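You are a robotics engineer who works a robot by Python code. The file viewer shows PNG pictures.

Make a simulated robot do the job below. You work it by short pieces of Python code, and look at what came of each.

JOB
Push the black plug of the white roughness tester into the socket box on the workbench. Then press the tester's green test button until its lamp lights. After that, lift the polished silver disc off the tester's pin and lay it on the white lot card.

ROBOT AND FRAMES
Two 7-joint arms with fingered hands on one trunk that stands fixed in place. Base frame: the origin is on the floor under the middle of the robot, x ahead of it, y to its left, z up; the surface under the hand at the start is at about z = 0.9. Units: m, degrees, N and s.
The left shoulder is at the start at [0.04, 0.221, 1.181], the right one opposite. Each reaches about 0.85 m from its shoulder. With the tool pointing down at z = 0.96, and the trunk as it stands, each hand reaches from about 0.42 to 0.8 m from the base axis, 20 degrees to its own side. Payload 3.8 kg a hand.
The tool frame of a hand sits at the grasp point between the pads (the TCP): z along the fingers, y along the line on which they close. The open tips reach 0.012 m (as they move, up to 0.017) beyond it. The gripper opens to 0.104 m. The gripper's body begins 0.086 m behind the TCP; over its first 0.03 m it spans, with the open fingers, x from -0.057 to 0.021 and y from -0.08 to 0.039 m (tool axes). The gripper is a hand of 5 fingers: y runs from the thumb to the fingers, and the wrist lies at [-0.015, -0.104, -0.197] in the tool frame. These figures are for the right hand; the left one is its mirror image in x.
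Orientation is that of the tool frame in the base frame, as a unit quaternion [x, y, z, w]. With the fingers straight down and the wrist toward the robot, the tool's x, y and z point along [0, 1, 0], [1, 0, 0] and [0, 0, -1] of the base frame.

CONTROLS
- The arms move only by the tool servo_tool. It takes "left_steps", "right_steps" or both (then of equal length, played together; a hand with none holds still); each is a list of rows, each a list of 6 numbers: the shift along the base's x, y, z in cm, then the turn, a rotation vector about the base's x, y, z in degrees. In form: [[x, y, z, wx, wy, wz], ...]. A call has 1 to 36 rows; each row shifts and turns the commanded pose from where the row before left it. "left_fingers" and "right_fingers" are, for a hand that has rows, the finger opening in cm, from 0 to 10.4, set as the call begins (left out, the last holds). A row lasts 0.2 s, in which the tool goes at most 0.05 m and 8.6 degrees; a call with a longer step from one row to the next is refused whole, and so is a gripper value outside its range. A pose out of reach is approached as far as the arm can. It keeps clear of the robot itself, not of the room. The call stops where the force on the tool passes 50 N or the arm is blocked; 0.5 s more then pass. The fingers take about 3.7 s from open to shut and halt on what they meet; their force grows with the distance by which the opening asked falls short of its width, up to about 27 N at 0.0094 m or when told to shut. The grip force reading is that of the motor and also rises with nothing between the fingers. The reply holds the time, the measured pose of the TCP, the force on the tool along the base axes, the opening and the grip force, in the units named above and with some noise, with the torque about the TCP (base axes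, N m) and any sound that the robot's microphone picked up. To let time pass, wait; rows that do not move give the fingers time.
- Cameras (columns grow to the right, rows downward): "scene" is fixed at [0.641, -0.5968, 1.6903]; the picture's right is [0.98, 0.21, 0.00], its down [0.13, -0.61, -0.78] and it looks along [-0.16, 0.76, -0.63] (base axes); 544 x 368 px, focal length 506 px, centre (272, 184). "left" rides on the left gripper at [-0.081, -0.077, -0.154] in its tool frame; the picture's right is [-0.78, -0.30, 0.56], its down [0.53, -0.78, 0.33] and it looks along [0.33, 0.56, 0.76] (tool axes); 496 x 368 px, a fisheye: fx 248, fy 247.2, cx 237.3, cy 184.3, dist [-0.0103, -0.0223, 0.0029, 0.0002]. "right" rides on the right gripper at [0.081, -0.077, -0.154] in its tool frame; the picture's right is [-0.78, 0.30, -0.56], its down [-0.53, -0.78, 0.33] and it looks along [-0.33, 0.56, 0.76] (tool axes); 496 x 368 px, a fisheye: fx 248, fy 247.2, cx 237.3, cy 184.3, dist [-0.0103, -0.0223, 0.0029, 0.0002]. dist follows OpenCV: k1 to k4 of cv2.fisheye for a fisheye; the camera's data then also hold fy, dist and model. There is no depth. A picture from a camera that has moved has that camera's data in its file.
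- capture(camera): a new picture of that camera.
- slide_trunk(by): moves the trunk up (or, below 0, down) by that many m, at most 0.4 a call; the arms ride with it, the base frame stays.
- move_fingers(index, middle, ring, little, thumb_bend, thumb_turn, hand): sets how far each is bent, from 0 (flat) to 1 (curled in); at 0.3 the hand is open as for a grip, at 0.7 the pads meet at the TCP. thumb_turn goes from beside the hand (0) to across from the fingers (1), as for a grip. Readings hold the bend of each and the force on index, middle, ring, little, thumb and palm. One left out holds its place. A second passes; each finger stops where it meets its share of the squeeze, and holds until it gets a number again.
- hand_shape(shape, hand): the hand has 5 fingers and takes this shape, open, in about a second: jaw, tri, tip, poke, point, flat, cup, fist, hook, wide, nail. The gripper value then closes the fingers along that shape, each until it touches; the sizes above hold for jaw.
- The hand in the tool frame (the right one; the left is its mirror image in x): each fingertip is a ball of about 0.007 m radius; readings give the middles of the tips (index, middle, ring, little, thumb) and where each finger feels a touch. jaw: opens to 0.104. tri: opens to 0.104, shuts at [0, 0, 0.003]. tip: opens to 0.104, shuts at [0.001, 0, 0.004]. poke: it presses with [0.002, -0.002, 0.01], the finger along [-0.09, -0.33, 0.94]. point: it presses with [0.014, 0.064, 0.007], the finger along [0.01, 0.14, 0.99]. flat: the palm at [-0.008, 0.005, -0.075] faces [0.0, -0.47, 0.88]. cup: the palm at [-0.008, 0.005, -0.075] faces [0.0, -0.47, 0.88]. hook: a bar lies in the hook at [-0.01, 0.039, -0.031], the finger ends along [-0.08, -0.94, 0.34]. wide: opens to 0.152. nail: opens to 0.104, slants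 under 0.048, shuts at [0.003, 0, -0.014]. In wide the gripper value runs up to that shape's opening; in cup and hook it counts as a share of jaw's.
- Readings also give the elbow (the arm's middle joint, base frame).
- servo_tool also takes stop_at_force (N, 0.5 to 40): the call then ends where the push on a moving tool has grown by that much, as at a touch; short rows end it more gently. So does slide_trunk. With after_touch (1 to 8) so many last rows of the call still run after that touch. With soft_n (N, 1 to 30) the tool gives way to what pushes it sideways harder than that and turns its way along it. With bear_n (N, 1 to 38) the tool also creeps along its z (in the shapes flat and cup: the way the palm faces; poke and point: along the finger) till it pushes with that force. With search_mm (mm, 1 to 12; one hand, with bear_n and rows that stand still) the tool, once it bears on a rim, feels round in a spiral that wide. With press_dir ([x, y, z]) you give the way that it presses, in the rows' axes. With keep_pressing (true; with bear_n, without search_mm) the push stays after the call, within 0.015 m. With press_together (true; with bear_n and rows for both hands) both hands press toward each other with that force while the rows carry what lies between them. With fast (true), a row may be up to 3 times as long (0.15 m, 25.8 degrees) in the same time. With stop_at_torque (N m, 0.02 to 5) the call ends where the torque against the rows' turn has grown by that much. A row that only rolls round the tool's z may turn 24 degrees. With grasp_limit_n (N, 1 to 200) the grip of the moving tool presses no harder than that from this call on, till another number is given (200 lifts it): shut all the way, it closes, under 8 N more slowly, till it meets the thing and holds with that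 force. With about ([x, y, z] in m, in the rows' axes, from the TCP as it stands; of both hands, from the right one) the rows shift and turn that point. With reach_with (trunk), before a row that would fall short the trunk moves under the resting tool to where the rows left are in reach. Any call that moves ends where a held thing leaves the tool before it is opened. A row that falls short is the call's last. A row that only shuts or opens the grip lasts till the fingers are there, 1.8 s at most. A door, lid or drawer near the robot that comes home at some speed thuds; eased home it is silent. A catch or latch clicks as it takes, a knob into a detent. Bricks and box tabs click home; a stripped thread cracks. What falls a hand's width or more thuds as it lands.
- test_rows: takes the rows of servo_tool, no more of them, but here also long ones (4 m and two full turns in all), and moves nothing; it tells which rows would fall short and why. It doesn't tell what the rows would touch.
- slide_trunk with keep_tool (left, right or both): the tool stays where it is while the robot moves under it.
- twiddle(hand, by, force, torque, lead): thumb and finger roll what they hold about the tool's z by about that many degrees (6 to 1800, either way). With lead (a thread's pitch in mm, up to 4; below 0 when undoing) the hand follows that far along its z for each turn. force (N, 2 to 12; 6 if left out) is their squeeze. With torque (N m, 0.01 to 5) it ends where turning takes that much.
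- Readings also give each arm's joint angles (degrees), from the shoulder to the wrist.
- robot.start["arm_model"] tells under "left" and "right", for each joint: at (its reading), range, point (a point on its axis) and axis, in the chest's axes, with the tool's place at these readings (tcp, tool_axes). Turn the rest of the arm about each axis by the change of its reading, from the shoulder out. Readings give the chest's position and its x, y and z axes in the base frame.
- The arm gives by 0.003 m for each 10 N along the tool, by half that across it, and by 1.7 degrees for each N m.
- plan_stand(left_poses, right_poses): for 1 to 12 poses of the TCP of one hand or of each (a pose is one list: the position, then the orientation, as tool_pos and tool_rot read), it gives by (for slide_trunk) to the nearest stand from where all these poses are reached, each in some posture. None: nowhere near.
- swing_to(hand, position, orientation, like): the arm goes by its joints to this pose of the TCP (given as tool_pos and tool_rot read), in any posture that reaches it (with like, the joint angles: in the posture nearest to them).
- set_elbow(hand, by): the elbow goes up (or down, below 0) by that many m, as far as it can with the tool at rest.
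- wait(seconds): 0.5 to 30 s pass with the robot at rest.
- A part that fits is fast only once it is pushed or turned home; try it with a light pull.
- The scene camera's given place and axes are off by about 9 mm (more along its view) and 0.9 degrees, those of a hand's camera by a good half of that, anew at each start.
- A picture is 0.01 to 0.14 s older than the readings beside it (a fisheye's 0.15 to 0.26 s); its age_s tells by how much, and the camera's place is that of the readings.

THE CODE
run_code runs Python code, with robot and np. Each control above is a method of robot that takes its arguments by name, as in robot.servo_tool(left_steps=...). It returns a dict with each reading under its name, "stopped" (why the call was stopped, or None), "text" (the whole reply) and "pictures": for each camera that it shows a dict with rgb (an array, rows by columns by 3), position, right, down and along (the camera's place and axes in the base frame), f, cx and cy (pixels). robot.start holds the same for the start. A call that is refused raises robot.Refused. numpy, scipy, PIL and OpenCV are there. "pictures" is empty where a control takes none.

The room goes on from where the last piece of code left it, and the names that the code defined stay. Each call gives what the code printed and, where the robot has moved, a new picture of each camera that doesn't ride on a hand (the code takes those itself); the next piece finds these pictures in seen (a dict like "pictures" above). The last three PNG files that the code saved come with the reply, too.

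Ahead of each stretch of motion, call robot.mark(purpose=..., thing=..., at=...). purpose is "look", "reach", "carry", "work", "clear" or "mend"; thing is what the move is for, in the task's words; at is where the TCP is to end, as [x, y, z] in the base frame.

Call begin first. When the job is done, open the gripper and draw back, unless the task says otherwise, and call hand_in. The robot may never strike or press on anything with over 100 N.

Request:
begin()

```text
The code runs in /workdir/runs/start0.
clock: 0.0
left_tool_pos: [0.4164, 0.2824, 1.2739]
left_tool_rot: [0.707, 0.707, 0.0, 0.001]
left_ft_force: [1.1, -0.1, -0.1]
left_wrist_torque: [0.01, 0.02, -0.02]
left_grip_width: 0.1039
left_grip_force: 0.1
left_shape: jaw
left_bend: [0.3, 0.3, 0.3, 0.3, 0.3, 0.97]
left_finger forces: [0.0, 0.0, 0.1, 0.1, 0.0, 0.0]
left_fingertips: [[-0.0057, 0.0576, 0.0033], [0.0109, 0.0589, 0.004], [0.0278, 0.0605, -0.0005], [0.0444, 0.0562, -0.0187], [-0.0002, -0.0583, 0.0021]]
left_joint angles: [5.4, 118.4, 39.6, 110.1, 110.4, -81.1, 36.5]
left_elbow: [0.0656, 0.4681, 1.3362]
right_tool_pos: [0.5746, -0.1591, 1.222]
right_tool_rot: [0.707, 0.708, 0.0, 0.0]
right_ft_force: [0.4, 0.5, -0.1]
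right_wrist_torque: [0.02, -0.02, -0.01]
right_grip_width: 0.1039
right_grip_force: 0.1
right_shape: jaw
right_bend: [0.3, 0.3, 0.3, 0.3, 0.3, 0.97]
right_finger forces: [0.0, 0.0, 0.0, 0.0, 0.0, 0.1]
right_fingertips: [[0.0063, 0.0583, 0.0027], [-0.011, 0.059, 0.0031], [-0.0274, 0.0593, -0.0005], [-0.043, 0.0567, -0.0193], [-0.0003, -0.059, 0.0019]]
right_joint angles: [106.2, 37.2, -63.3, 86.6, -111.8, 97.8, -137.1]
right_elbow: [0.2851, -0.3745, 1.2378]
trunk travel left (down, up): [-0.257, 0.2]
chest position: [0.0009, 0.0009, 1.1858]
chest axes: [[0.9944, -0.0004, -0.1061], [0.0004, 1.0, 0.0], [0.1061, 0.0, 0.9944]]
at 0 s; pictures: scene
```

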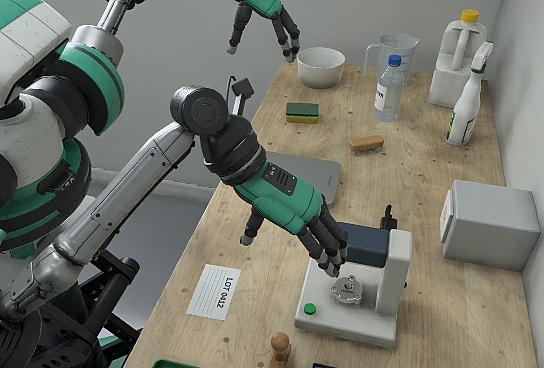

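```python
from PIL import Image
import json
def save(p,name,s=2,box=None):
    im=Image.fromarray(np.asarray(p['rgb']).astype(np.uint8))
    if box: im=im.crop(box)
    im=im.resize((int(im.width*s),int(im.height*s)),Image.LANCZOS); im.save(name)
print(robot.start.keys())
P={}
for c in ['scene','left','right']:
    r=robot.capture(camera=c)
    p=r['pictures'][c]; P[c]=p
    print(c,{k:v for k,v in p.items() if k!='rgb'})
    save(p,c+'.png',2.5)
print(robot.start['arm_model'])
```

```text
dict_keys(['stopped', 'text', 'clock', 'left_tool_pos', 'left_tool_rot', 'left_ft_force', 'left_wrist_torque', 'left_grip_width', 'left_grip_force', 'left_shape', 'left_bend', 'left_finger forces', 'left_fingertips', 'left_joint angles', 'left_elbow', 'right_tool_pos', 'right_tool_rot', 'right_ft_force', 'right_wrist_torque', 'right_grip_width', 'right_grip_force', 'right_shape', 'right_bend', 'right_finger forces', 'right_fingertips', 'right_joint angles', 'right_elbow', 'trunk travel left (down, up)', 'chest position', 'chest axes', 'pictures', 'arm_model'])
scene {'position': array([ 0.641 , -0.5968,  1.6903]), 'right': array([0.978 , 0.2087, 0.    ]), 'down': array([ 0.1311, -0.6143, -0.7781]), 'along': array([-0.1624,  0.761 , -0.6282]), 'f': 505.5, 'cx': 272.0, 'cy': 184.0, 'age_s': 0.121}
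left {'position': array([0.3393, 0.201 , 1.4278]), 'right': array([-0.296 , -0.7767, -0.556 ]), 'down': array([-0.7763,  0.5348, -0.3336]), 'along': array([ 0.5565,  0.3329, -0.7613]), 'f': 248.0, 'cx': 237.3, 'cy': 184.3, 'fy': 247.2, 'dist': array([-0.0103, -0.0223,  0.0029,  0.0002]), 'model': 'fisheye', 'age_s': 0.187}
right {'position': array([ 0.4952, -0.0792,  1.3745]), 'right': array([ 0.2963, -0.7761,  0.5567]), 'down': array([-0.7772, -0.5346, -0.3317]), 'along': array([ 0.555 , -0.3344, -0.7617]), 'f': 248.0, 'cx': 237.3, 'cy': 184.3, 'fy': 247.2, 'dist': array([-0.0103, -0.0223,  0.0029,  0.0002]), 'model': 'fisheye', 'age_s': 0.217}
{'left': {'at': [5.42, 118.42, 39.63, 110.07, 110.4, -81.13, 36.5], 'range': [[-66.0, 170.0], [-23.0, 147.0], [-147.0, 147.0], [2.0, 144.0], [-164.0, 164.0], [-115.0, 115.0], [-172.0, 172.0]], 'point': [[0.0397, 0.152, 0.0002], [0.0397, 0.2211, 0.0002], [0.0358, 0.2981, 0.0418], [0.0477, 0.4689, 0.1573], [0.1256, 0.4287, 0.222], [0.2786, 0.2978, 0.318], [0.3162, 0.2978, 0.2779]], 'axis': [[0.0, -1.0, 0.0], [0.9955, 0.0, 0.0947], [0.0451, -0.8795, -0.4738], [0.6991, 0.3666, -0.614], [-0.6858, 0.5869, -0.4304], [-0.4335, -0.8044, -0.4062], [-0.6834, -0.0003, 0.73]], 'slides': [False, False, False, False, False, False, False], 'tcp': [0.4034, 0.2828, 0.133], 'tool_axes': [[-0.0008, 1.0, -0.0004], [0.9943, 0.0009, 0.1064], [0.1064, -0.0003, -0.9943]]}, 'right': {'at': [106.2, 37.24, -63.3, 86.64, -111.8, 97.78, -137.09], 'range': [[-66.0, 170.0], [-23.0, 147.0], [-147.0, 147.0], [2.0, 144.0], [-164.0, 164.0], [-115.0, 115.0], [-172.0, 172.0]], 'point': [[0.0397, -0.1521, 0.0002], [0.0397, -0.2211, 0.0002], [0.1067, -0.2742, 0.0197], [0.2746, -0.3768, 0.0823], [0.3424, -0.3251, 0.1503], [0.4401, -0.1747, 0.2828], [0.4776, -0.1747, 0.2426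]], 'axis': [[0.0, -1.0, 0.0], [0.2791, 0.0, -0.9603], [0.7644, -0.6052, 0.2222], [-0.5105, -0.3577, 0.782], [0.4379, 0.6745, 0.5944], [-0.4976, 0.7325, -0.4647], [0.6826, 0.0001, -0.7308]], 'slides': [False, False, False, False, False, False, False], 'tcp': [0.5647, -0.1597, 0.0977], 'tool_axes': [[0.0, 1.0, 0.0001], [0.9944, 0.0, 0.1054], [0.1054, 0.0001, -0.9944]]}}
at 0 s; pictures: scene.png, left.png, right.png
```

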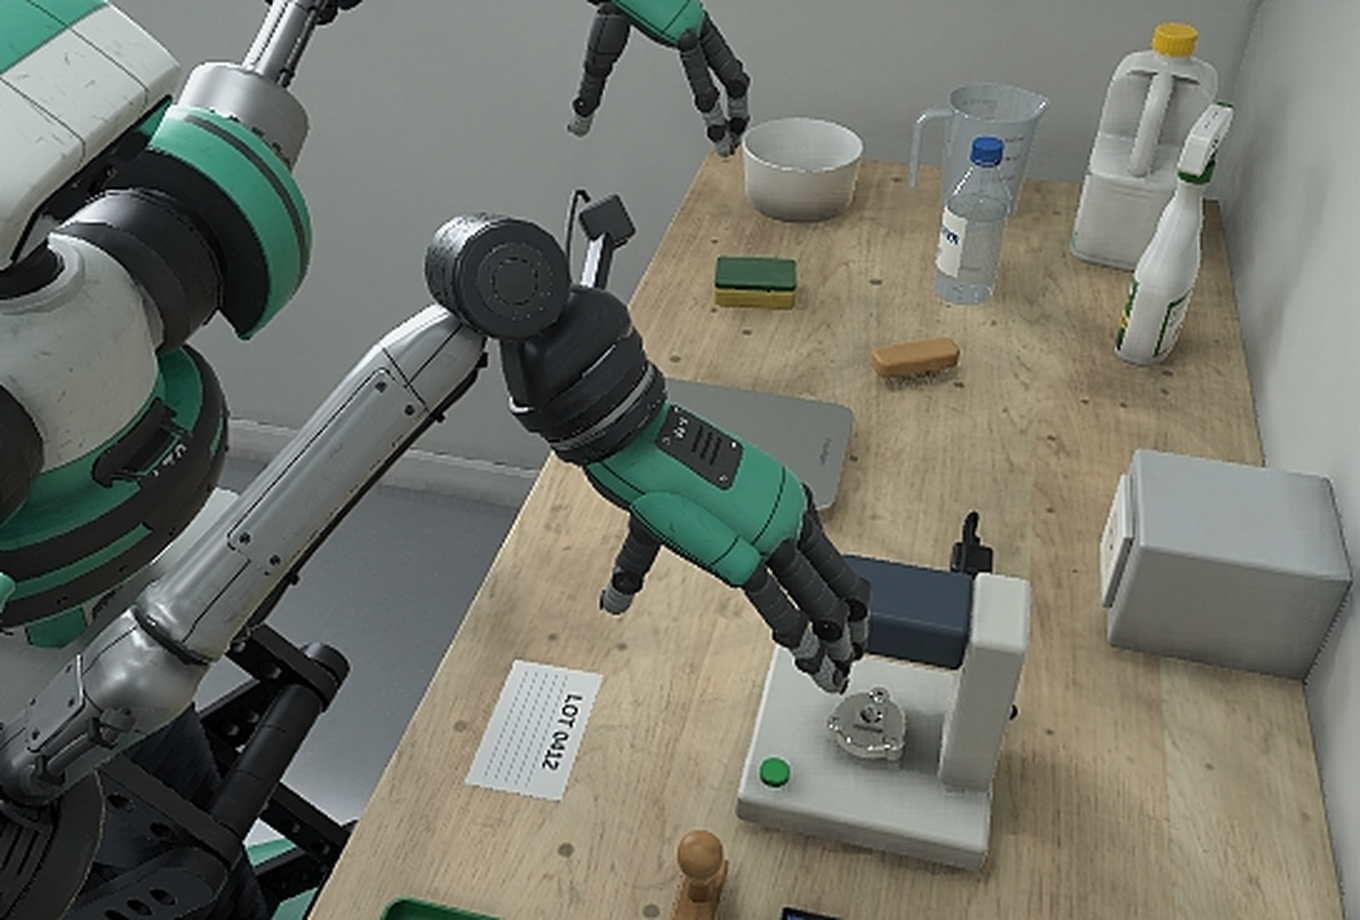

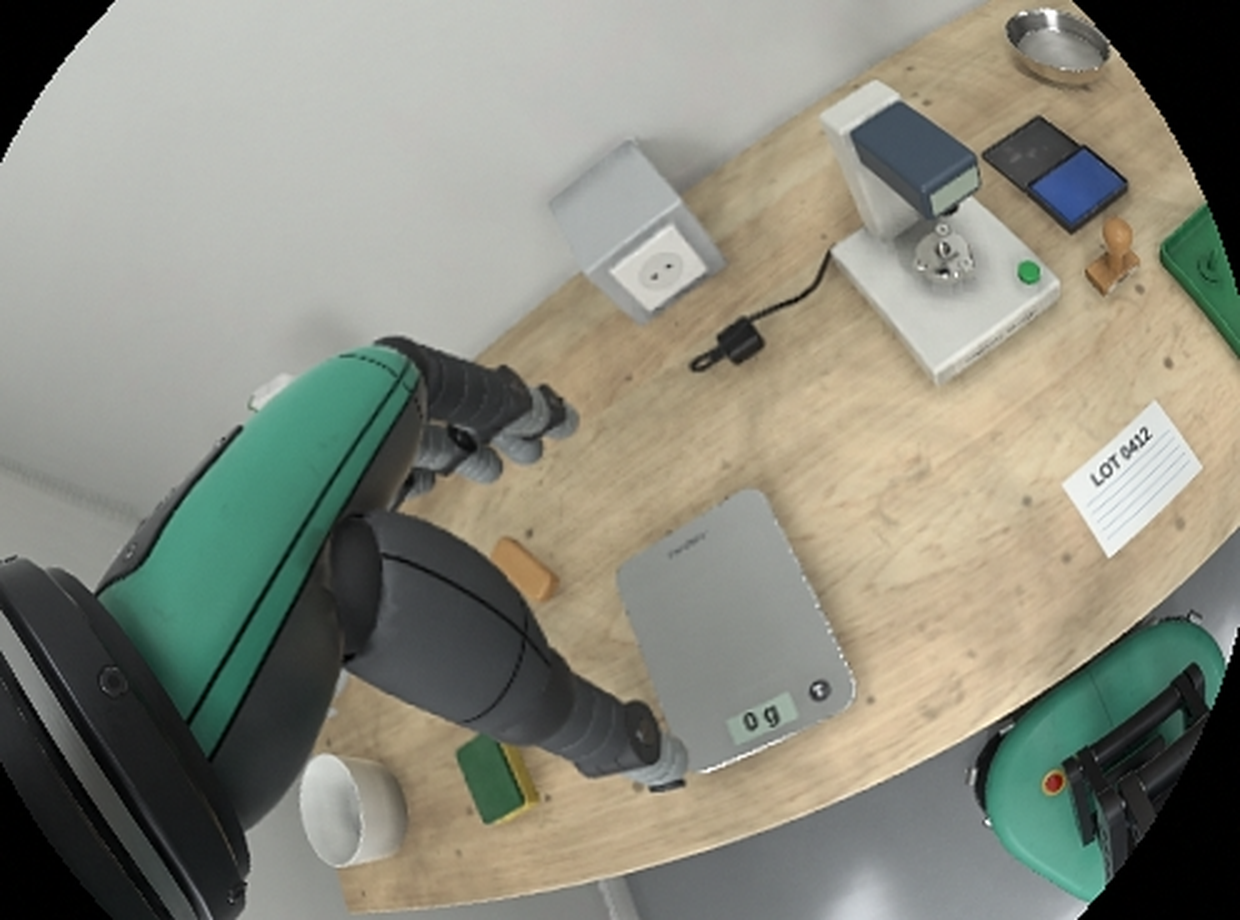

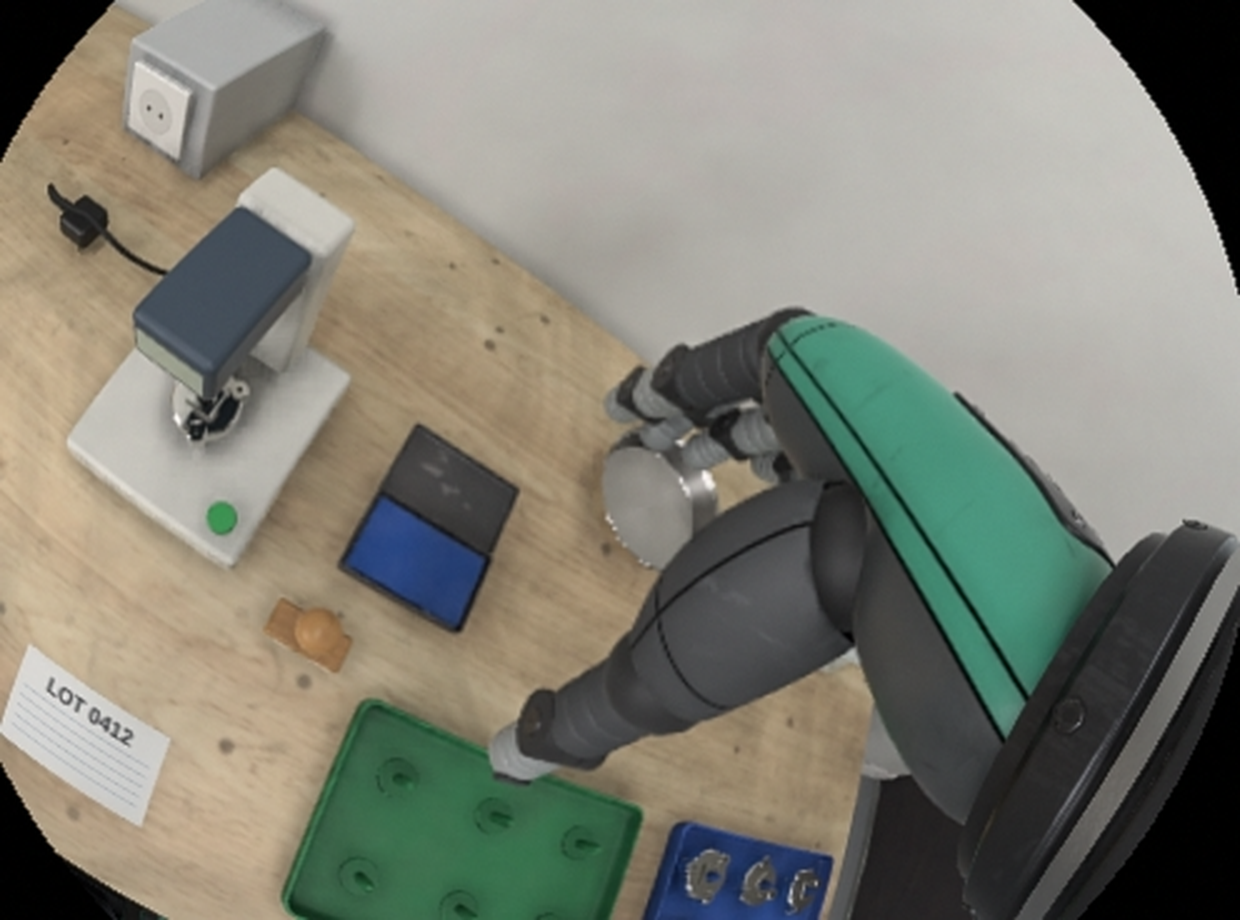

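```python
import cv2
from scipy.spatial.transform import Rotation as Rot
def cap(c,n=6):
    ims=[]
    for i in range(n):
        p=robot.capture(camera=c)['pictures'][c]; ims.append(np.asarray(p['rgb']).astype(float))
    p=dict(p); p['rgb']=np.clip(np.mean(ims,0),0,255)
    return p
def zoom(p,box,s,name=None,gamma=1.0,grid=10):
    a=np.asarray(p['rgb']).astype(np.float32)
    x0,y0,x1,y1=box
    a=a[y0:y1,x0:x1]
    a=255*(a/255)**gamma
    a=cv2.resize(a,None,fx=s,fy=s,interpolation=cv2.INTER_CUBIC)
    a=np.ascontiguousarray(np.clip(a,0,255).astype(np.uint8))
    if grid:
        for x in range((x0//grid+1)*grid,x1,grid):
            X=int((x-x0+0.5)*s); cv2.line(a,(X,0),(X,8),(255,0,0),1); cv2.putText(a,str(x),(X-12,20),0,0.4,(255,0,0),1)
        for y in range((y0//grid+1)*grid,y1,grid):
            Y=int((y-y0+0.5)*s); cv2.line(a,(0,Y),(8,Y),(255,0,0),1); cv2.putText(a,str(y),(10,Y+4),0,0.4,(255,0,0),1)
    if name: Image.fromarray(a).save(name)
    return a
for c in P: P[c]=cap(c)
P0=dict(P)
zoom(P['left'],(210,45,350,165),8,'a.png',0.7)
zoom(P['right'],(5,0,125,120),8,'b.png',0.7)
zoom(P['scene'],(360,170,480,270),8,'c.png',0.7)
print(robot.capture(camera='scene')['text'])
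```

```text
taken
at 0 s; pictures: a.png, b.png, c.png
```

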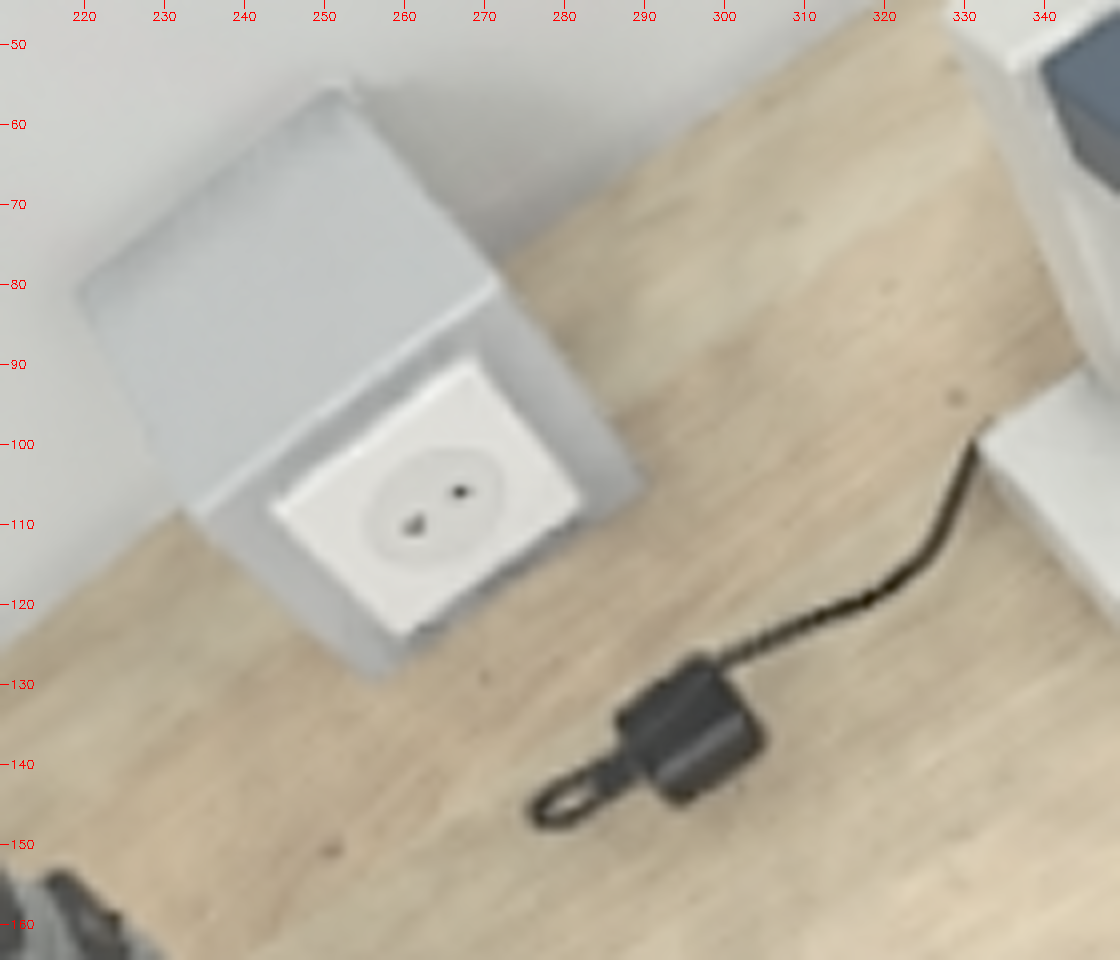

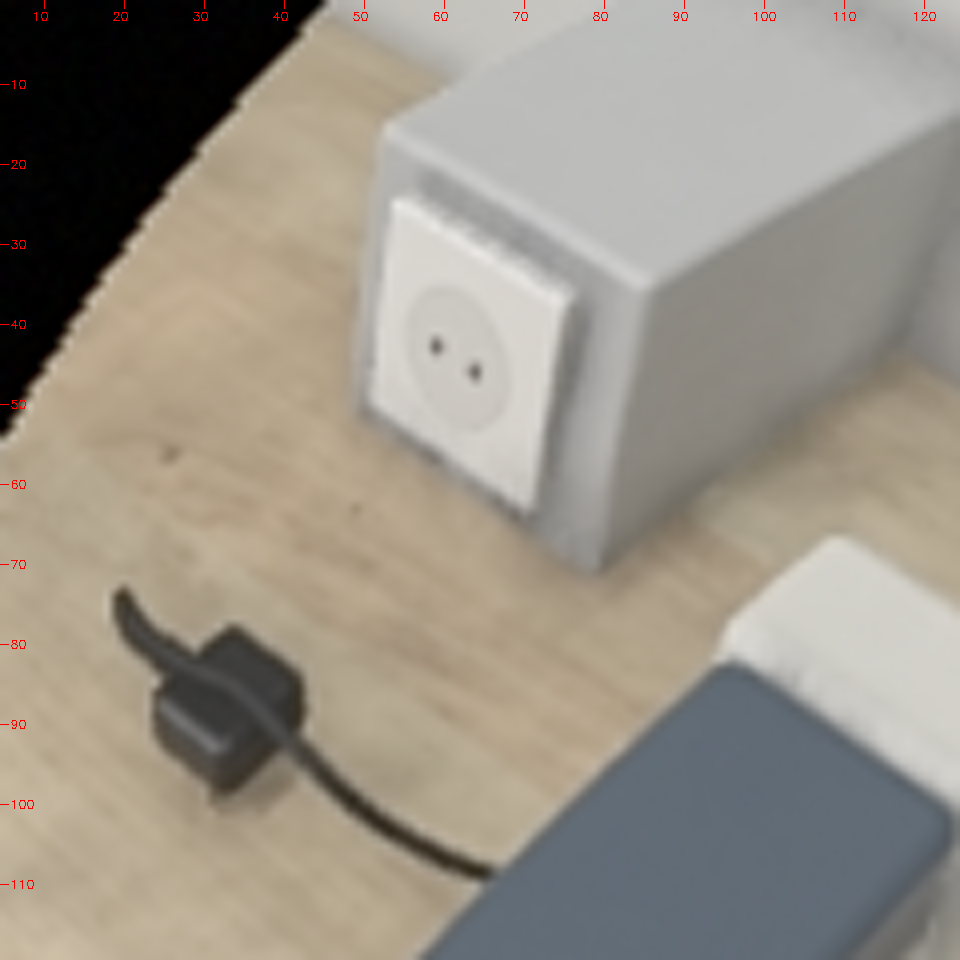

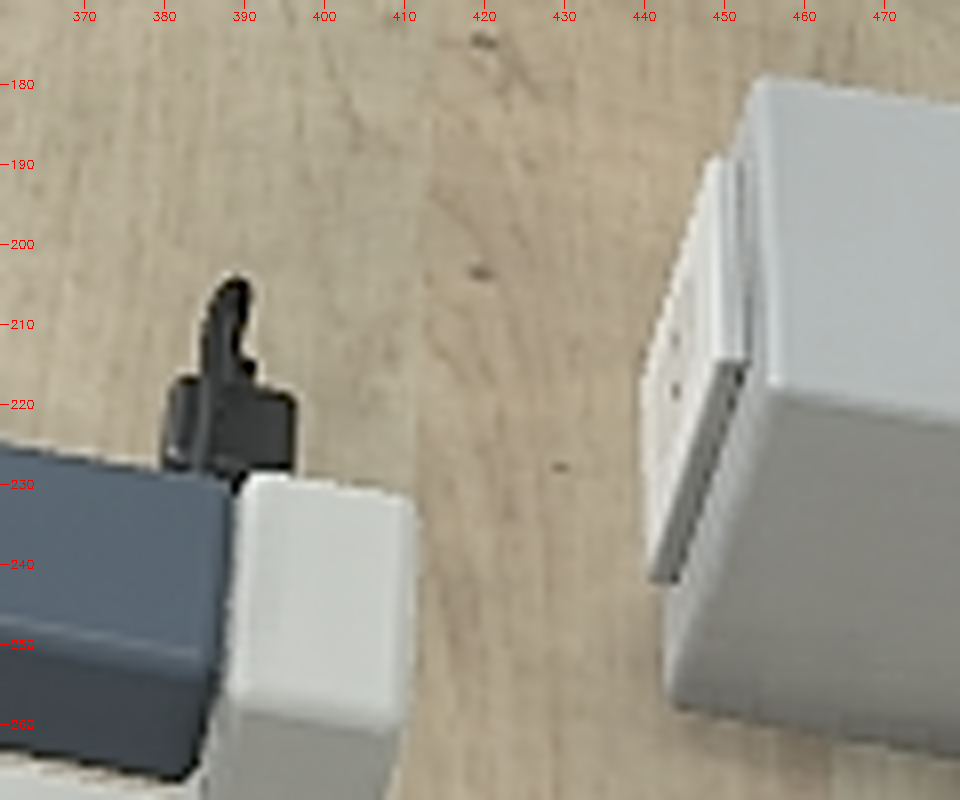

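```python
def ray(p,u,v):
    fx=p['f']; fy=p.get('fy',fx)
    x=(u-p['cx'])/fx; y=(v-p['cy'])/fy
    if p.get('model')=='fisheye':
        k=p['dist']; td=np.hypot(x,y); t=td
        for i in range(20):
            f=t*(1+k[0]*t**2+k[1]*t**4+k[2]*t**6+k[3]*t**8)-td
            df=1+3*k[0]*t**2+5*k[1]*t**4+7*k[2]*t**6+9*k[3]*t**8
            t-=f/df
        d=np.array([np.sin(t)*x/max(td,1e-9),np.sin(t)*y/max(td,1e-9),np.cos(t)])
    else: d=np.array([x,y,1.]); d/=np.linalg.norm(d)
    w=d[0]*p['right']+d[1]*p['down']+d[2]*p['along']
    return np.array(p['position']),w/np.linalg.norm(w)
def proj(p,X):
    X=np.asarray(X,float)-p['position']
    x=X@p['right']; y=X@p['down']; z=X@p['along']
    fx=p['f']; fy=p.get('fy',fx)
    if p.get('model')=='fisheye':
        k=p['dist']; r=np.hypot(x,y); t=np.arctan2(r,z)
        td=t*(1+k[0]*t**2+k[1]*t**4+k[2]*t**6+k[3]*t**8)
        return np.stack([p['cx']+fx*td*x/np.maximum(r,1e-9),p['cy']+fy*td*y/np.maximum(r,1e-9)],-1)
    return np.stack([p['cx']+fx*x/z,p['cy']+fy*y/z],-1)
def onz(p,u,v,z):
    o,d=ray(p,u,v); return o+d*(z-o[2])/d[2]
def tri(obs):
    A=np.zeros((3,3)); b=np.zeros(3)
    for p,u,v in obs:
        o,d=ray(p,u,v); M=np.eye(3)-np.outer(d,d); A+=M; b+=M@o
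    X=np.linalg.solve(A,b)
    return X,[np.round(proj(p,X)-[u,v],1).tolist() for p,u,v in obs]
np.set_printoptions(precision=4,suppress=True)
L,R_,S=P['left'],P['right'],P['scene']
pts={'holeL':[(L,261.3,110.2),(R_,59,42.6),(S,443.8,212)],
'holeR':[(L,267,106),(R_,63.9,45.8),(S,443.9,218.2)],
'knot1':[(L,250.8,150.8),(R_,25.7,56.3),(S,419.6,203.6)],
'knot2':[(L,270.1,129.2),(R_,49,63),(S,429.5,227.8)],
'plTL':[(L,243,108),(R_,53.6,24.5),(S,448.5,189.3)],
'plTR':[(L,268.5,89.3),(R_,75,37),(S,449.3,214.5)],
'plBR':[(L,282.3,107.5),(R_,70.6,63),(S,440.6,241.7)],
'plBL':[(L,259.5,124.3),(R_,50.8,49.8),(S,440,217)],
'boxTR':[(L,272,80),(R_,85,35.3),(S,456.3,217.6)],
'boxTL':[(L,234,109),(R_,52.4,15.5),(S,454.7,179.6)],
'loop':[(L,276,146.5),(R_,19.5,73.3),(S,389,204.5)],
'plug':[(L,295.7,135.5),(R_,33,88),(S,388.5,224)],
}
for k,o in pts.items(): print(k,*tri(o))
a=zoom(L,(268,115,318,155),20,'a.png',0.55,5)
zoom(R_,(12,66,62,110),20,'b.png',0.55,5)
zoom(S,(370,198,410,238),20,'c.png',0.55,5)
```

```text
holeL [0.8274 0.262  0.9761] [[-1.6, 0.6], [2.9, 2.8], [-1.3, -3.2]]
holeR [0.8272 0.2428 0.976 ] [[-1.5, 0.7], [2.9, 2.9], [-1.1, -3.4]]
knot1 [0.7888 0.3567 0.9117] [[-1.8, 0.5], [2.9, 2.2], [-1.8, -2.8]]
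knot2 [0.8108 0.2773 0.9125] [[-1.5, 0.6], [2.8, 2.6], [-1.1, -3.2]]
plTL [0.8307 0.2933 1.0154] [[-1.0, 1.0], [3.2, 2.4], [-1.2, -3.8]]
plTR [0.8287 0.2114 1.0167] [[-1.1, 1.0], [3.1, 3.3], [-0.6, -4.3]]
plBR [0.8279 0.2129 0.9366] [[-1.5, 0.7], [2.9, 3.0], [-0.7, -3.5]]
plBL [0.8292 0.293  0.9351] [[-1.6, 0.6], [2.9, 2.8], [-1.3, -3.4]]
boxTR [0.8375 0.19   1.028 ] [[-1.4, 1.0], [3.3, 3.1], [-1.0, -3.9]]
boxTL [0.841  0.3147 1.026 ] [[-1.8, 0.5], [3.1, 2.9], [-1.9, -3.5]]
loop [0.7144 0.2801 0.9586] [[-2.2, -0.1], [2.3, 2.8], [-1.5, -2.2]]
plug [0.7152 0.2259 0.9478] [[-2.3, 0.2], [2.8, 1.7], [-2.2, -1.6]]
at 0 s; pictures: a.png, b.png, c.png
```

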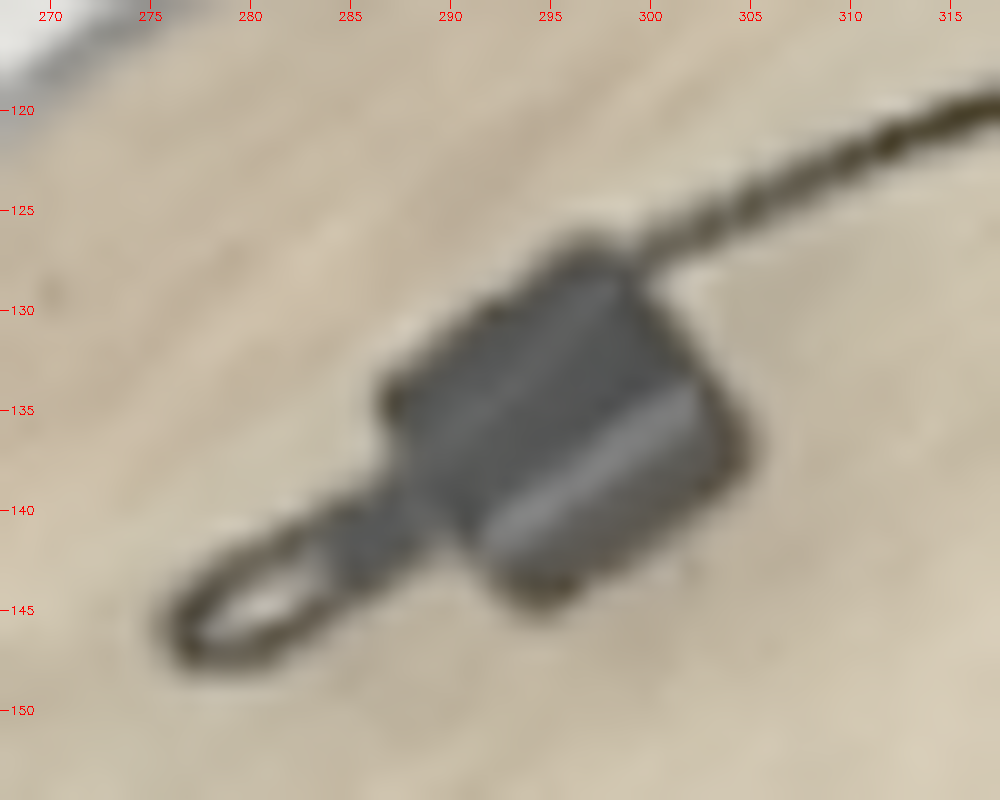

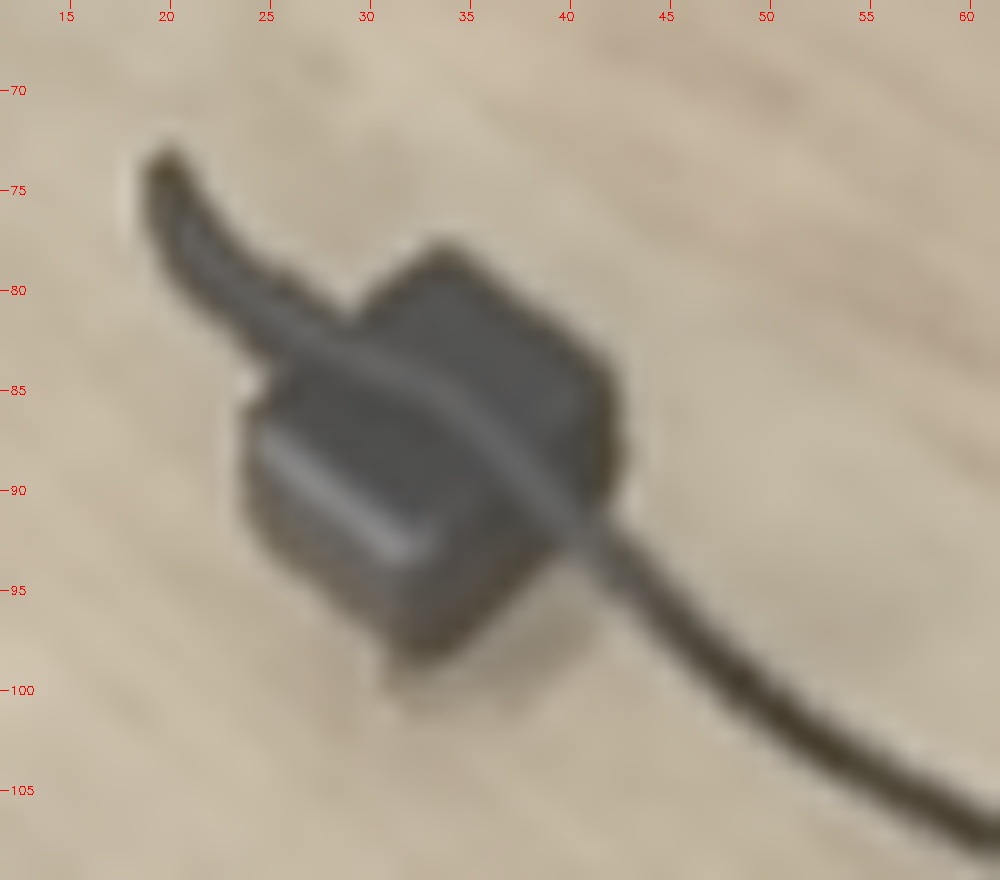

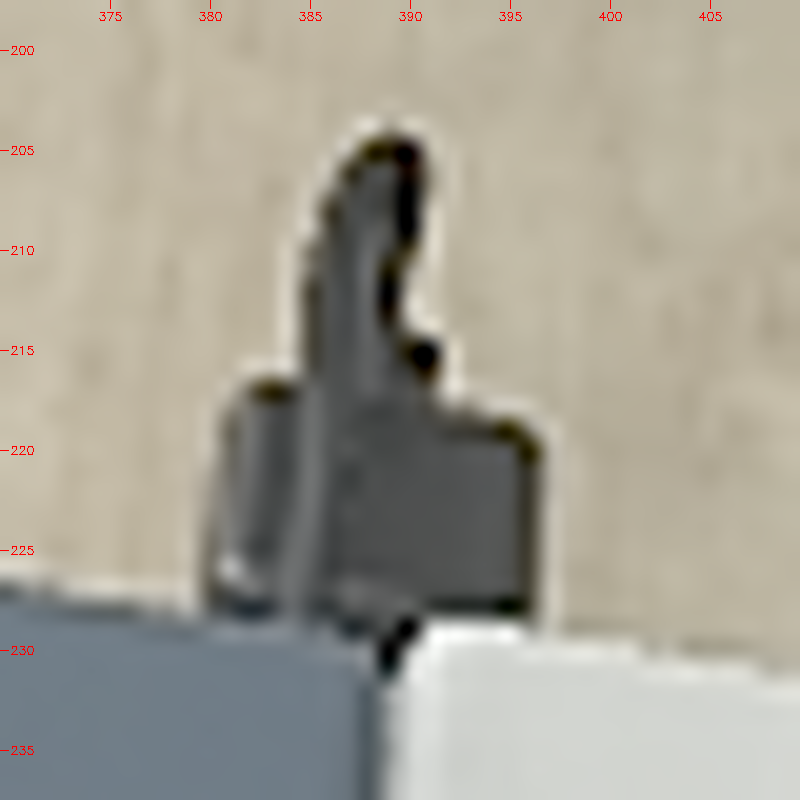

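```python
def rect(p,xr,yr,z,res=0.001,gamma=1.0):
    xs=np.arange(xr[1],xr[0],-res); ys=np.arange(yr[1],yr[0],-res)
    XX,YY=np.meshgrid(xs,ys,indexing='ij')
    G=np.stack([XX,YY,np.full_like(XX,z)],-1)
    uv=proj(p,G.reshape(-1,3)).reshape(XX.shape+(2,)).astype(np.float32)
    a=cv2.remap(np.asarray(p['rgb']).astype(np.float32),uv[...,0],uv[...,1],cv2.INTER_CUBIC)
    a=255*(np.clip(a,0,255)/255)**gamma
    return np.ascontiguousarray(a.astype(np.uint8)),G
def rectshow(p,xr,yr,z,res,name,step=0.05,gamma=1.0):
    a,G=rect(p,xr,yr,z,res,gamma)
    for x in np.arange(np.ceil(xr[0]/step)*step,xr[1],step):
        Y=int(round((xr[1]-x)/res)); cv2.line(a,(0,Y),(8,Y),(255,0,0),1); cv2.putText(a,'%.3f'%x,(10,Y+4),0,0.4,(255,0,0),1)
    for y in np.arange(np.ceil(yr[0]/step)*step,yr[1],step):
        X=int(round((yr[1]-y)/res)); cv2.line(a,(X,0),(X,8),(255,0,0),1); cv2.putText(a,'%.3f'%y,(X-16,20),0,0.4,(255,0,0),1)
    if name: Image.fromarray(a).save(name)
    return a
for c,n in zip(['left','right','scene'],'abc'):
    rectshow(P0[c],(0.25,1.0),(-0.35,0.75),0.905,0.001,n+'.png',0.1)
```

```text
at 0 s; pictures: a.png, b.png, c.png
```

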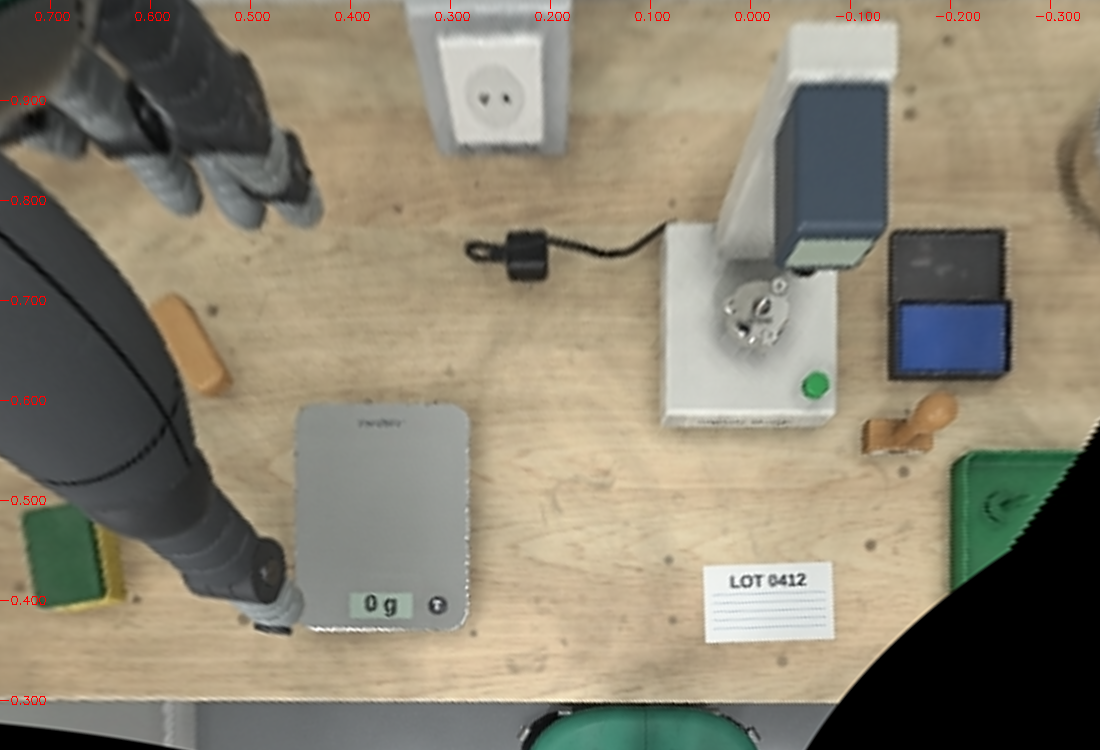

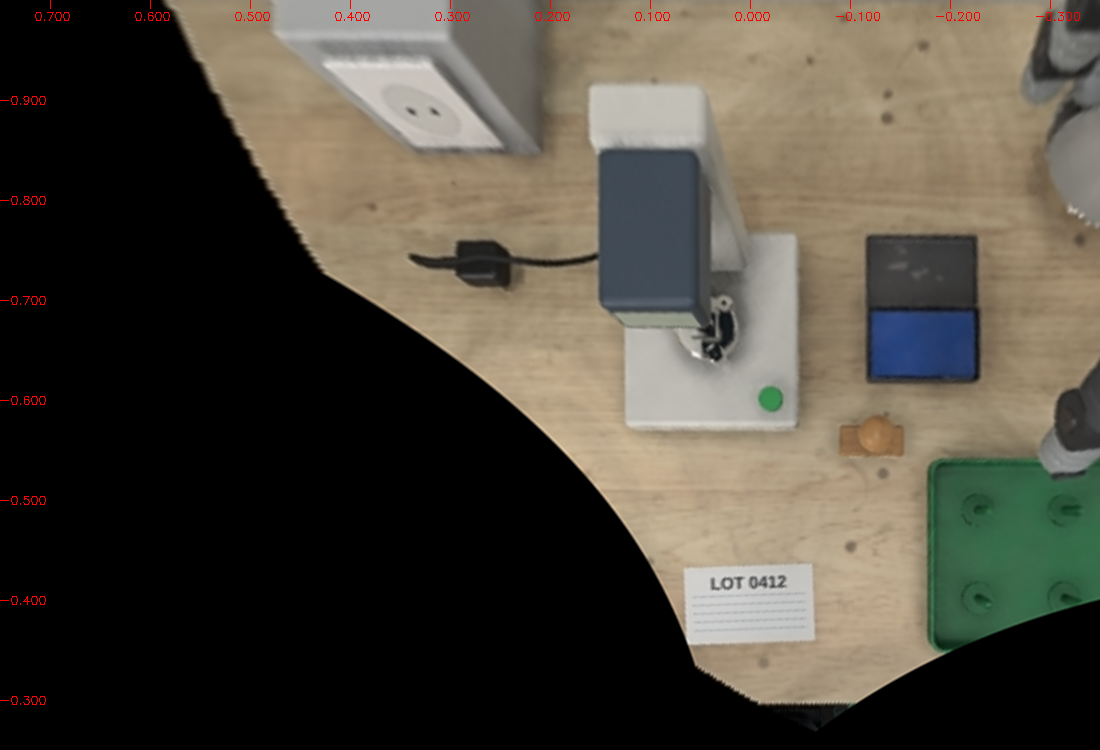

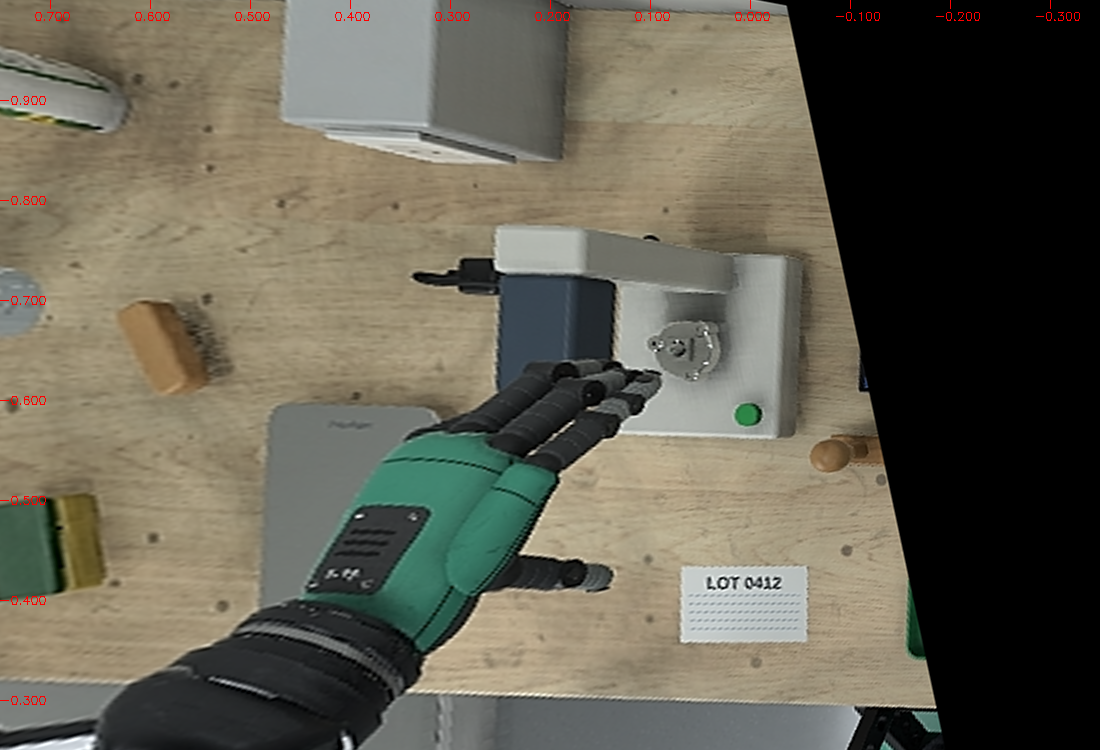

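```python
from scipy.optimize import least_squares
CAL={c:np.zeros(6) for c in ['scene','left','right']}
for c in P0: P0[c]['cam']=c
def corr(p,cal=None):
    v=(CAL if cal is None else cal)[p['cam']]
    M=np.stack([p['right'],p['down'],p['along']],1)
    U,_,Vt=np.linalg.svd(M); M=U@Vt
    M2=M@Rot.from_rotvec(v[3:]).as_matrix()
    q=dict(p); q['position']=p['position']+M@v[:3]; q['right'],q['down'],q['along']=M2.T
    return q
def hp(a):
    g=cv2.cvtColor(a,cv2.COLOR_RGB2GRAY).astype(np.float32)
    return cv2.GaussianBlur(g,(0,0),1.5)/ (cv2.GaussianBlur(g,(0,0),8)+1)-1
def woodmask(a):
    a=cv2.GaussianBlur(a,(0,0),1).astype(np.float32)
    r,g,b=a[...,0],a[...,1],a[...,2]
    return ((r-b)/(r+1)>0.08)&((r-b)/(r+1)<0.42)&(r>75)&(r>=g)
def match(pa,pb,z,xr=(0.3,1.0),yr=(-0.35,0.75),h=20,sr=35,step=25,thr=0.75,res=0.001):
    qa,qb=corr(pa),corr(pb)
    A,G=rect(qa,xr,yr,z,res); B,_=rect(qb,xr,yr,z,res)
    ma,mb=woodmask(A),woodmask(B); A,B=hp(A),hp(B); out=[]
    for i in range(h+sr,A.shape[0]-h-sr,step):
        for j in range(h+sr,A.shape[1]-h-sr,step):
            if ma[i-h:i+h+1,j-h:j+h+1].mean()<0.995: continue
            T=A[i-h:i+h+1,j-h:j+h+1]
            gy,gx=np.gradient(T); ev=np.linalg.eigvalsh(np.cov(np.stack([gx.ravel(),gy.ravel()])))
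            if ev[0]<0.3*ev[1] or ev[0]<6e-6: continue
            C=cv2.matchTemplate(B[i-h-sr:i+h+sr+1,j-h-sr:j+h+sr+1],T,cv2.TM_CCOEFF_NORMED)
            a,b=np.unravel_index(C.argmax(),C.shape)
            if C[a,b]<thr or a in(0,2*sr) or b in (0,2*sr): continue
            i2,j2=i+a-sr,j+b-sr
            if mb[i2-h:i2+h+1,j2-h:j2+h+1].mean()<0.995: continue
            da=0.5*(C[a-1,b]-C[a+1,b])/(C[a-1,b]-2*C[a,b]+C[a+1,b]); db=0.5*(C[a,b-1]-C[a,b+1])/(C[a,b-1]-2*C[a,b]+C[a,b+1])
            Xa=G[i,j]; Xb=G[i2,j2]-np.array([da,db,0])*res
            out.append([(pa,*proj(qa,Xa)),(pb,*proj(qb,Xb))])
    return out
TM=[]
for a,b in [('left','right'),('left','scene'),('right','scene')]:
    m=match(P0[a],P0[b],0.912); print(a,b,len(m)); TM+=m
    for o in m: 
        xa=onz(*o[0],0.912); print('  ',xa[:2],(onz(*o[1],0.912)-xa)[:2])
```

```text
left right 68
   [ 0.945 -0.005] [-0.0008  0.0169]
   [ 0.945 -0.18 ] [-0.0039  0.0201]
   [ 0.945 -0.205] [-0.004   0.0203]
   [ 0.92  -0.005] [-0.0003  0.0165]
   [ 0.92 -0.18] [-0.0035  0.0192]
   [ 0.92  -0.205] [-0.0039  0.0201]
   [ 0.92 -0.23] [-0.0044  0.0205]
   [ 0.895 -0.18 ] [-0.0035  0.0193]
   [ 0.895 -0.205] [-0.0037  0.0196]
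   [ 0.895 -0.23 ] [-0.0039  0.0198]
   [ 0.895 -0.255] [-0.0043  0.0209]
   [ 0.87 -0.18] [-0.0029  0.0197]
   [ 0.87  -0.205] [-0.0025  0.0196]
   [ 0.87 -0.23] [-0.0027  0.0198]
   [ 0.87  -0.255] [-0.0037  0.0209]
   [ 0.87 -0.28] [-0.0047  0.0215]
   [ 0.845 -0.23 ] [-0.003   0.0196]
   [ 0.845 -0.255] [-0.0032  0.0205]
   [0.82  0.395] [0.005  0.0216]
   [0.82 0.37] [0.0043 0.0205]
   [0.82  0.345] [0.0047 0.0202]
   [0.82 0.27] [ 0.0018 -0.0128]
   [0.82  0.195] [0.0021 0.0182]
   [0.82 0.17] [0.0023 0.0181]
   [ 0.82  -0.255] [-0.0041  0.0202]
   [0.795 0.395] [0.0045 0.0219]
   [0.795 0.37 ] [0.0038 0.0209]
   [0.795 0.345] [0.0038 0.0208]
   [0.795 0.32 ] [0.0038 0.0199]
   [0.795 0.295] [0.0035 0.019 ]
   [0.795 0.27 ] [0.0026 0.0186]
   [0.77 0.37] [0.0039 0.021 ]
   [0.77  0.345] [0.0039 0.0208]
   [0.77 0.32] [0.0036 0.0195]
   [0.745 0.37 ] [0.0046 0.0185]
   [0.745 0.345] [0.0034 0.02  ]
   [ 0.72 -0.28] [-0.0031  0.024 ]
   [0.695 0.17 ] [0.0013 0.0174]
   [0.67  0.245] [0.002  0.0175]
   [0.67 0.22] [0.0021 0.017 ]
   [0.67  0.195] [0.0014 0.0172]
   [0.67 0.17] [0.0012 0.0169]
   [0.645 0.22 ] [0.0023 0.016 ]
   [0.645 0.195] [0.0013 0.0169]
   [0.645 0.17 ] [0.0012 0.0166]
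   [0.645 0.145] [0.001  0.0166]
   [ 0.645 -0.105] [-0.0337  0.0341]
   [0.62 0.17] [0.0011 0.0167]
   [0.62  0.145] [0.001  0.0164]
   [ 0.595 -0.255] [0.0001 0.0199]
   [ 0.595 -0.28 ] [-0.0009  0.0191]
   [ 0.545 -0.08 ] [0.0003 0.016 ]
   [ 0.52 -0.13] [0.0001 0.0168]
   [ 0.52  -0.155] [0.0001 0.0168]
   [ 0.495 -0.08 ] [0.0003 0.0159]
   [0.47 0.02] [0.0004 0.0153]
   [ 0.47  -0.005] [0.0005 0.015 ]
   [ 0.47 -0.03] [0.0005 0.0149]
   [ 0.47  -0.055] [0.0005 0.015 ]
   [ 0.47 -0.08] [0.0006 0.0151]
   [ 0.47  -0.105] [0.0006 0.0158]
   [ 0.47 -0.13] [0.0006 0.0158]
   [ 0.47  -0.155] [0.0007 0.0162]
   [ 0.445 -0.105] [0.0007 0.0158]
   [ 0.445 -0.13 ] [0.0007 0.0158]
   [ 0.445 -0.155] [0.0009 0.0164]
   [ 0.42  -0.105] [0.0011 0.0157]
   [ 0.395 -0.105] [0.0009 0.0156]
left scene 91
   [ 0.945 -0.005] [-0.0104 -0.0053]
   [0.92 0.07] [-0.0061 -0.0056]
   [ 0.92  -0.005] [-0.0099 -0.0051]
   [0.895 0.095] [-0.005  -0.0062]
   [0.895 0.07 ] [-0.006  -0.0052]
   [0.87  0.145] [-0.0018 -0.0051]
   [0.87 0.12] [-0.0031 -0.0054]
   [0.87 0.07] [-0.0055 -0.0035]
   [0.845 0.095] [-0.0036 -0.0035]
   [0.845 0.07 ] [-0.0045 -0.0034]
   [0.845 0.045] [-0.005  -0.0022]
   [0.82  0.145] [-0.0007 -0.0033]
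   [0.82 0.12] [-0.0015 -0.0023]
   [0.82  0.095] [-0.0025 -0.0025]
   [0.82 0.07] [-0.0036 -0.0024]
   [0.795 0.395] [ 0.009  -0.0049]
   [0.795 0.37 ] [ 0.0078 -0.0048]
   [0.795 0.345] [ 0.0077 -0.0039]
   [0.795 0.32 ] [ 0.0065 -0.0036]
   [0.795 0.295] [ 0.0057 -0.0044]
   [0.795 0.27 ] [ 0.0043 -0.0049]
   [0.77  0.395] [ 0.0093 -0.0035]
   [0.77 0.37] [ 0.0081 -0.0043]
   [0.77  0.345] [ 0.0078 -0.0038]
   [0.77 0.32] [ 0.0067 -0.0036]
   [0.745 0.545] [ 0.0154 -0.0028]
   [0.745 0.395] [ 0.0104 -0.0023]
   [0.745 0.37 ] [ 0.0094 -0.0026]
   [0.745 0.345] [ 0.0085 -0.002 ]
   [0.72 0.52] [ 0.0145 -0.0022]
   [0.72  0.495] [ 0.0141 -0.0021]
   [0.72 0.47] [ 0.0132 -0.001 ]
   [0.72  0.445] [ 0.012  -0.0016]
   [0.72 0.42] [ 0.0114 -0.0017]
   [0.72  0.395] [ 0.0102 -0.0015]
   [0.72 0.37] [ 0.0094 -0.0015]
   [0.695 0.52 ] [0.016  0.0001]
   [0.695 0.495] [0.0143 0.0002]
   [0.695 0.47 ] [0.0135 0.0002]
   [0.695 0.445] [ 0.0122 -0.0007]
   [0.695 0.42 ] [ 0.0116 -0.0001]
   [0.695 0.395] [ 0.0108 -0.0004]
   [0.67  0.495] [0.0146 0.0008]
   [0.67 0.47] [0.0139 0.0012]
   [0.67 0.42] [0.0119 0.0006]
   [0.67  0.395] [0.011  0.0006]
   [0.67  0.345] [0.0094 0.0011]
   [0.67 0.32] [0.0084 0.0012]
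   [0.67  0.295] [0.0074 0.0012]
   [0.645 0.42 ] [0.0124 0.0021]
   [0.645 0.395] [0.0114 0.0017]
   [0.645 0.37 ] [0.0105 0.0021]
   [0.645 0.345] [0.0098 0.002 ]
   [0.645 0.32 ] [0.0088 0.0023]
   [0.645 0.295] [0.0081 0.003 ]
   [0.62 0.47] [0.0144 0.0035]
   [0.62  0.445] [0.0136 0.0031]
   [0.62 0.42] [0.0123 0.0027]
   [0.62 0.32] [0.0092 0.0032]
   [0.62  0.295] [0.0086 0.0033]
   [0.62 0.27] [0.0076 0.0058]
   [0.57  0.495] [0.0154 0.0058]
   [0.545 0.495] [0.0152 0.0074]
   [0.52 0.12] [0.004  0.0087]
   [ 0.495 -0.08 ] [-0.0019  0.0134]
   [0.47 0.12] [0.0047 0.0112]
   [0.47  0.095] [0.0038 0.0115]
   [0.47 0.02] [0.0017 0.0124]
   [ 0.47  -0.005] [0.0008 0.0128]
   [ 0.47 -0.03] [0.0001 0.0132]
   [ 0.47  -0.055] [-0.0008  0.0137]
   [ 0.47 -0.08] [-0.0016  0.014 ]
   [ 0.47  -0.105] [-0.0024  0.015 ]
   [ 0.47 -0.13] [-0.0026  0.0152]
   [0.445 0.095] [0.0043 0.012 ]
   [0.445 0.07 ] [0.0036 0.013 ]
   [ 0.445 -0.105] [-0.0022  0.015 ]
   [ 0.445 -0.13 ] [-0.0023  0.0152]
   [0.42  0.095] [0.0045 0.0119]
   [0.42 0.07] [0.0036 0.0139]
   [ 0.42  -0.105] [-0.0012  0.0168]
   [0.395 0.595] [0.019  0.0162]
   [0.395 0.095] [0.0038 0.0143]
   [0.395 0.07 ] [0.0038 0.0154]
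   [ 0.395 -0.105] [-0.0011  0.0174]
   [0.37  0.195] [0.0072 0.0152]
   [0.37 0.17] [0.0067 0.0153]
   [0.37  0.145] [0.0058 0.015 ]
   [0.37 0.12] [0.0053 0.0151]
   [0.37  0.095] [0.0041 0.0151]
   [0.37 0.07] [0.0039 0.0157]
right scene 24
   [0.9449 0.17  ] [-0.0061 -0.0271]
   [0.9449 0.02  ] [-0.0094 -0.0234]
   [0.9199 0.02  ] [-0.0089 -0.0223]
   [ 0.9199 -0.005 ] [-0.0096 -0.02  ]
   [ 0.8949 -0.005 ] [-0.0088 -0.0194]
   [ 0.8699 -0.005 ] [-0.0079 -0.0193]
   [ 0.845 -0.005] [-0.0073 -0.0177]
   [0.7949 0.395 ] [ 0.0043 -0.0258]
   [0.7949 0.37  ] [ 0.0039 -0.0247]
   [0.7949 0.295 ] [ 0.0018 -0.0234]
   [0.7699 0.395 ] [ 0.005 -0.025]
   [0.7699 0.37  ] [ 0.0043 -0.0245]
   [ 0.495 -0.055] [-0.0019 -0.0027]
   [ 0.495 -0.105] [-0.0033 -0.0027]
   [0.47  0.045] [ 0.0016 -0.0031]
   [0.47 0.02] [ 0.0006 -0.0024]
   [ 0.47  -0.005] [-0.0001 -0.002 ]
   [ 0.47 -0.03] [-0.0008 -0.0017]
   [ 0.47  -0.055] [-0.0015 -0.0015]
   [ 0.47 -0.08] [-0.0029 -0.0011]
   [ 0.47  -0.105] [-0.0031 -0.0008]
   [ 0.445 -0.105] [-0.0029 -0.0007]
   [ 0.395 -0.105] [-0.0024  0.0019]
   [ 0.395 -0.13 ] [-0.0032  0.0024]
at 0 s; pictures: none, as the robot has not moved
```

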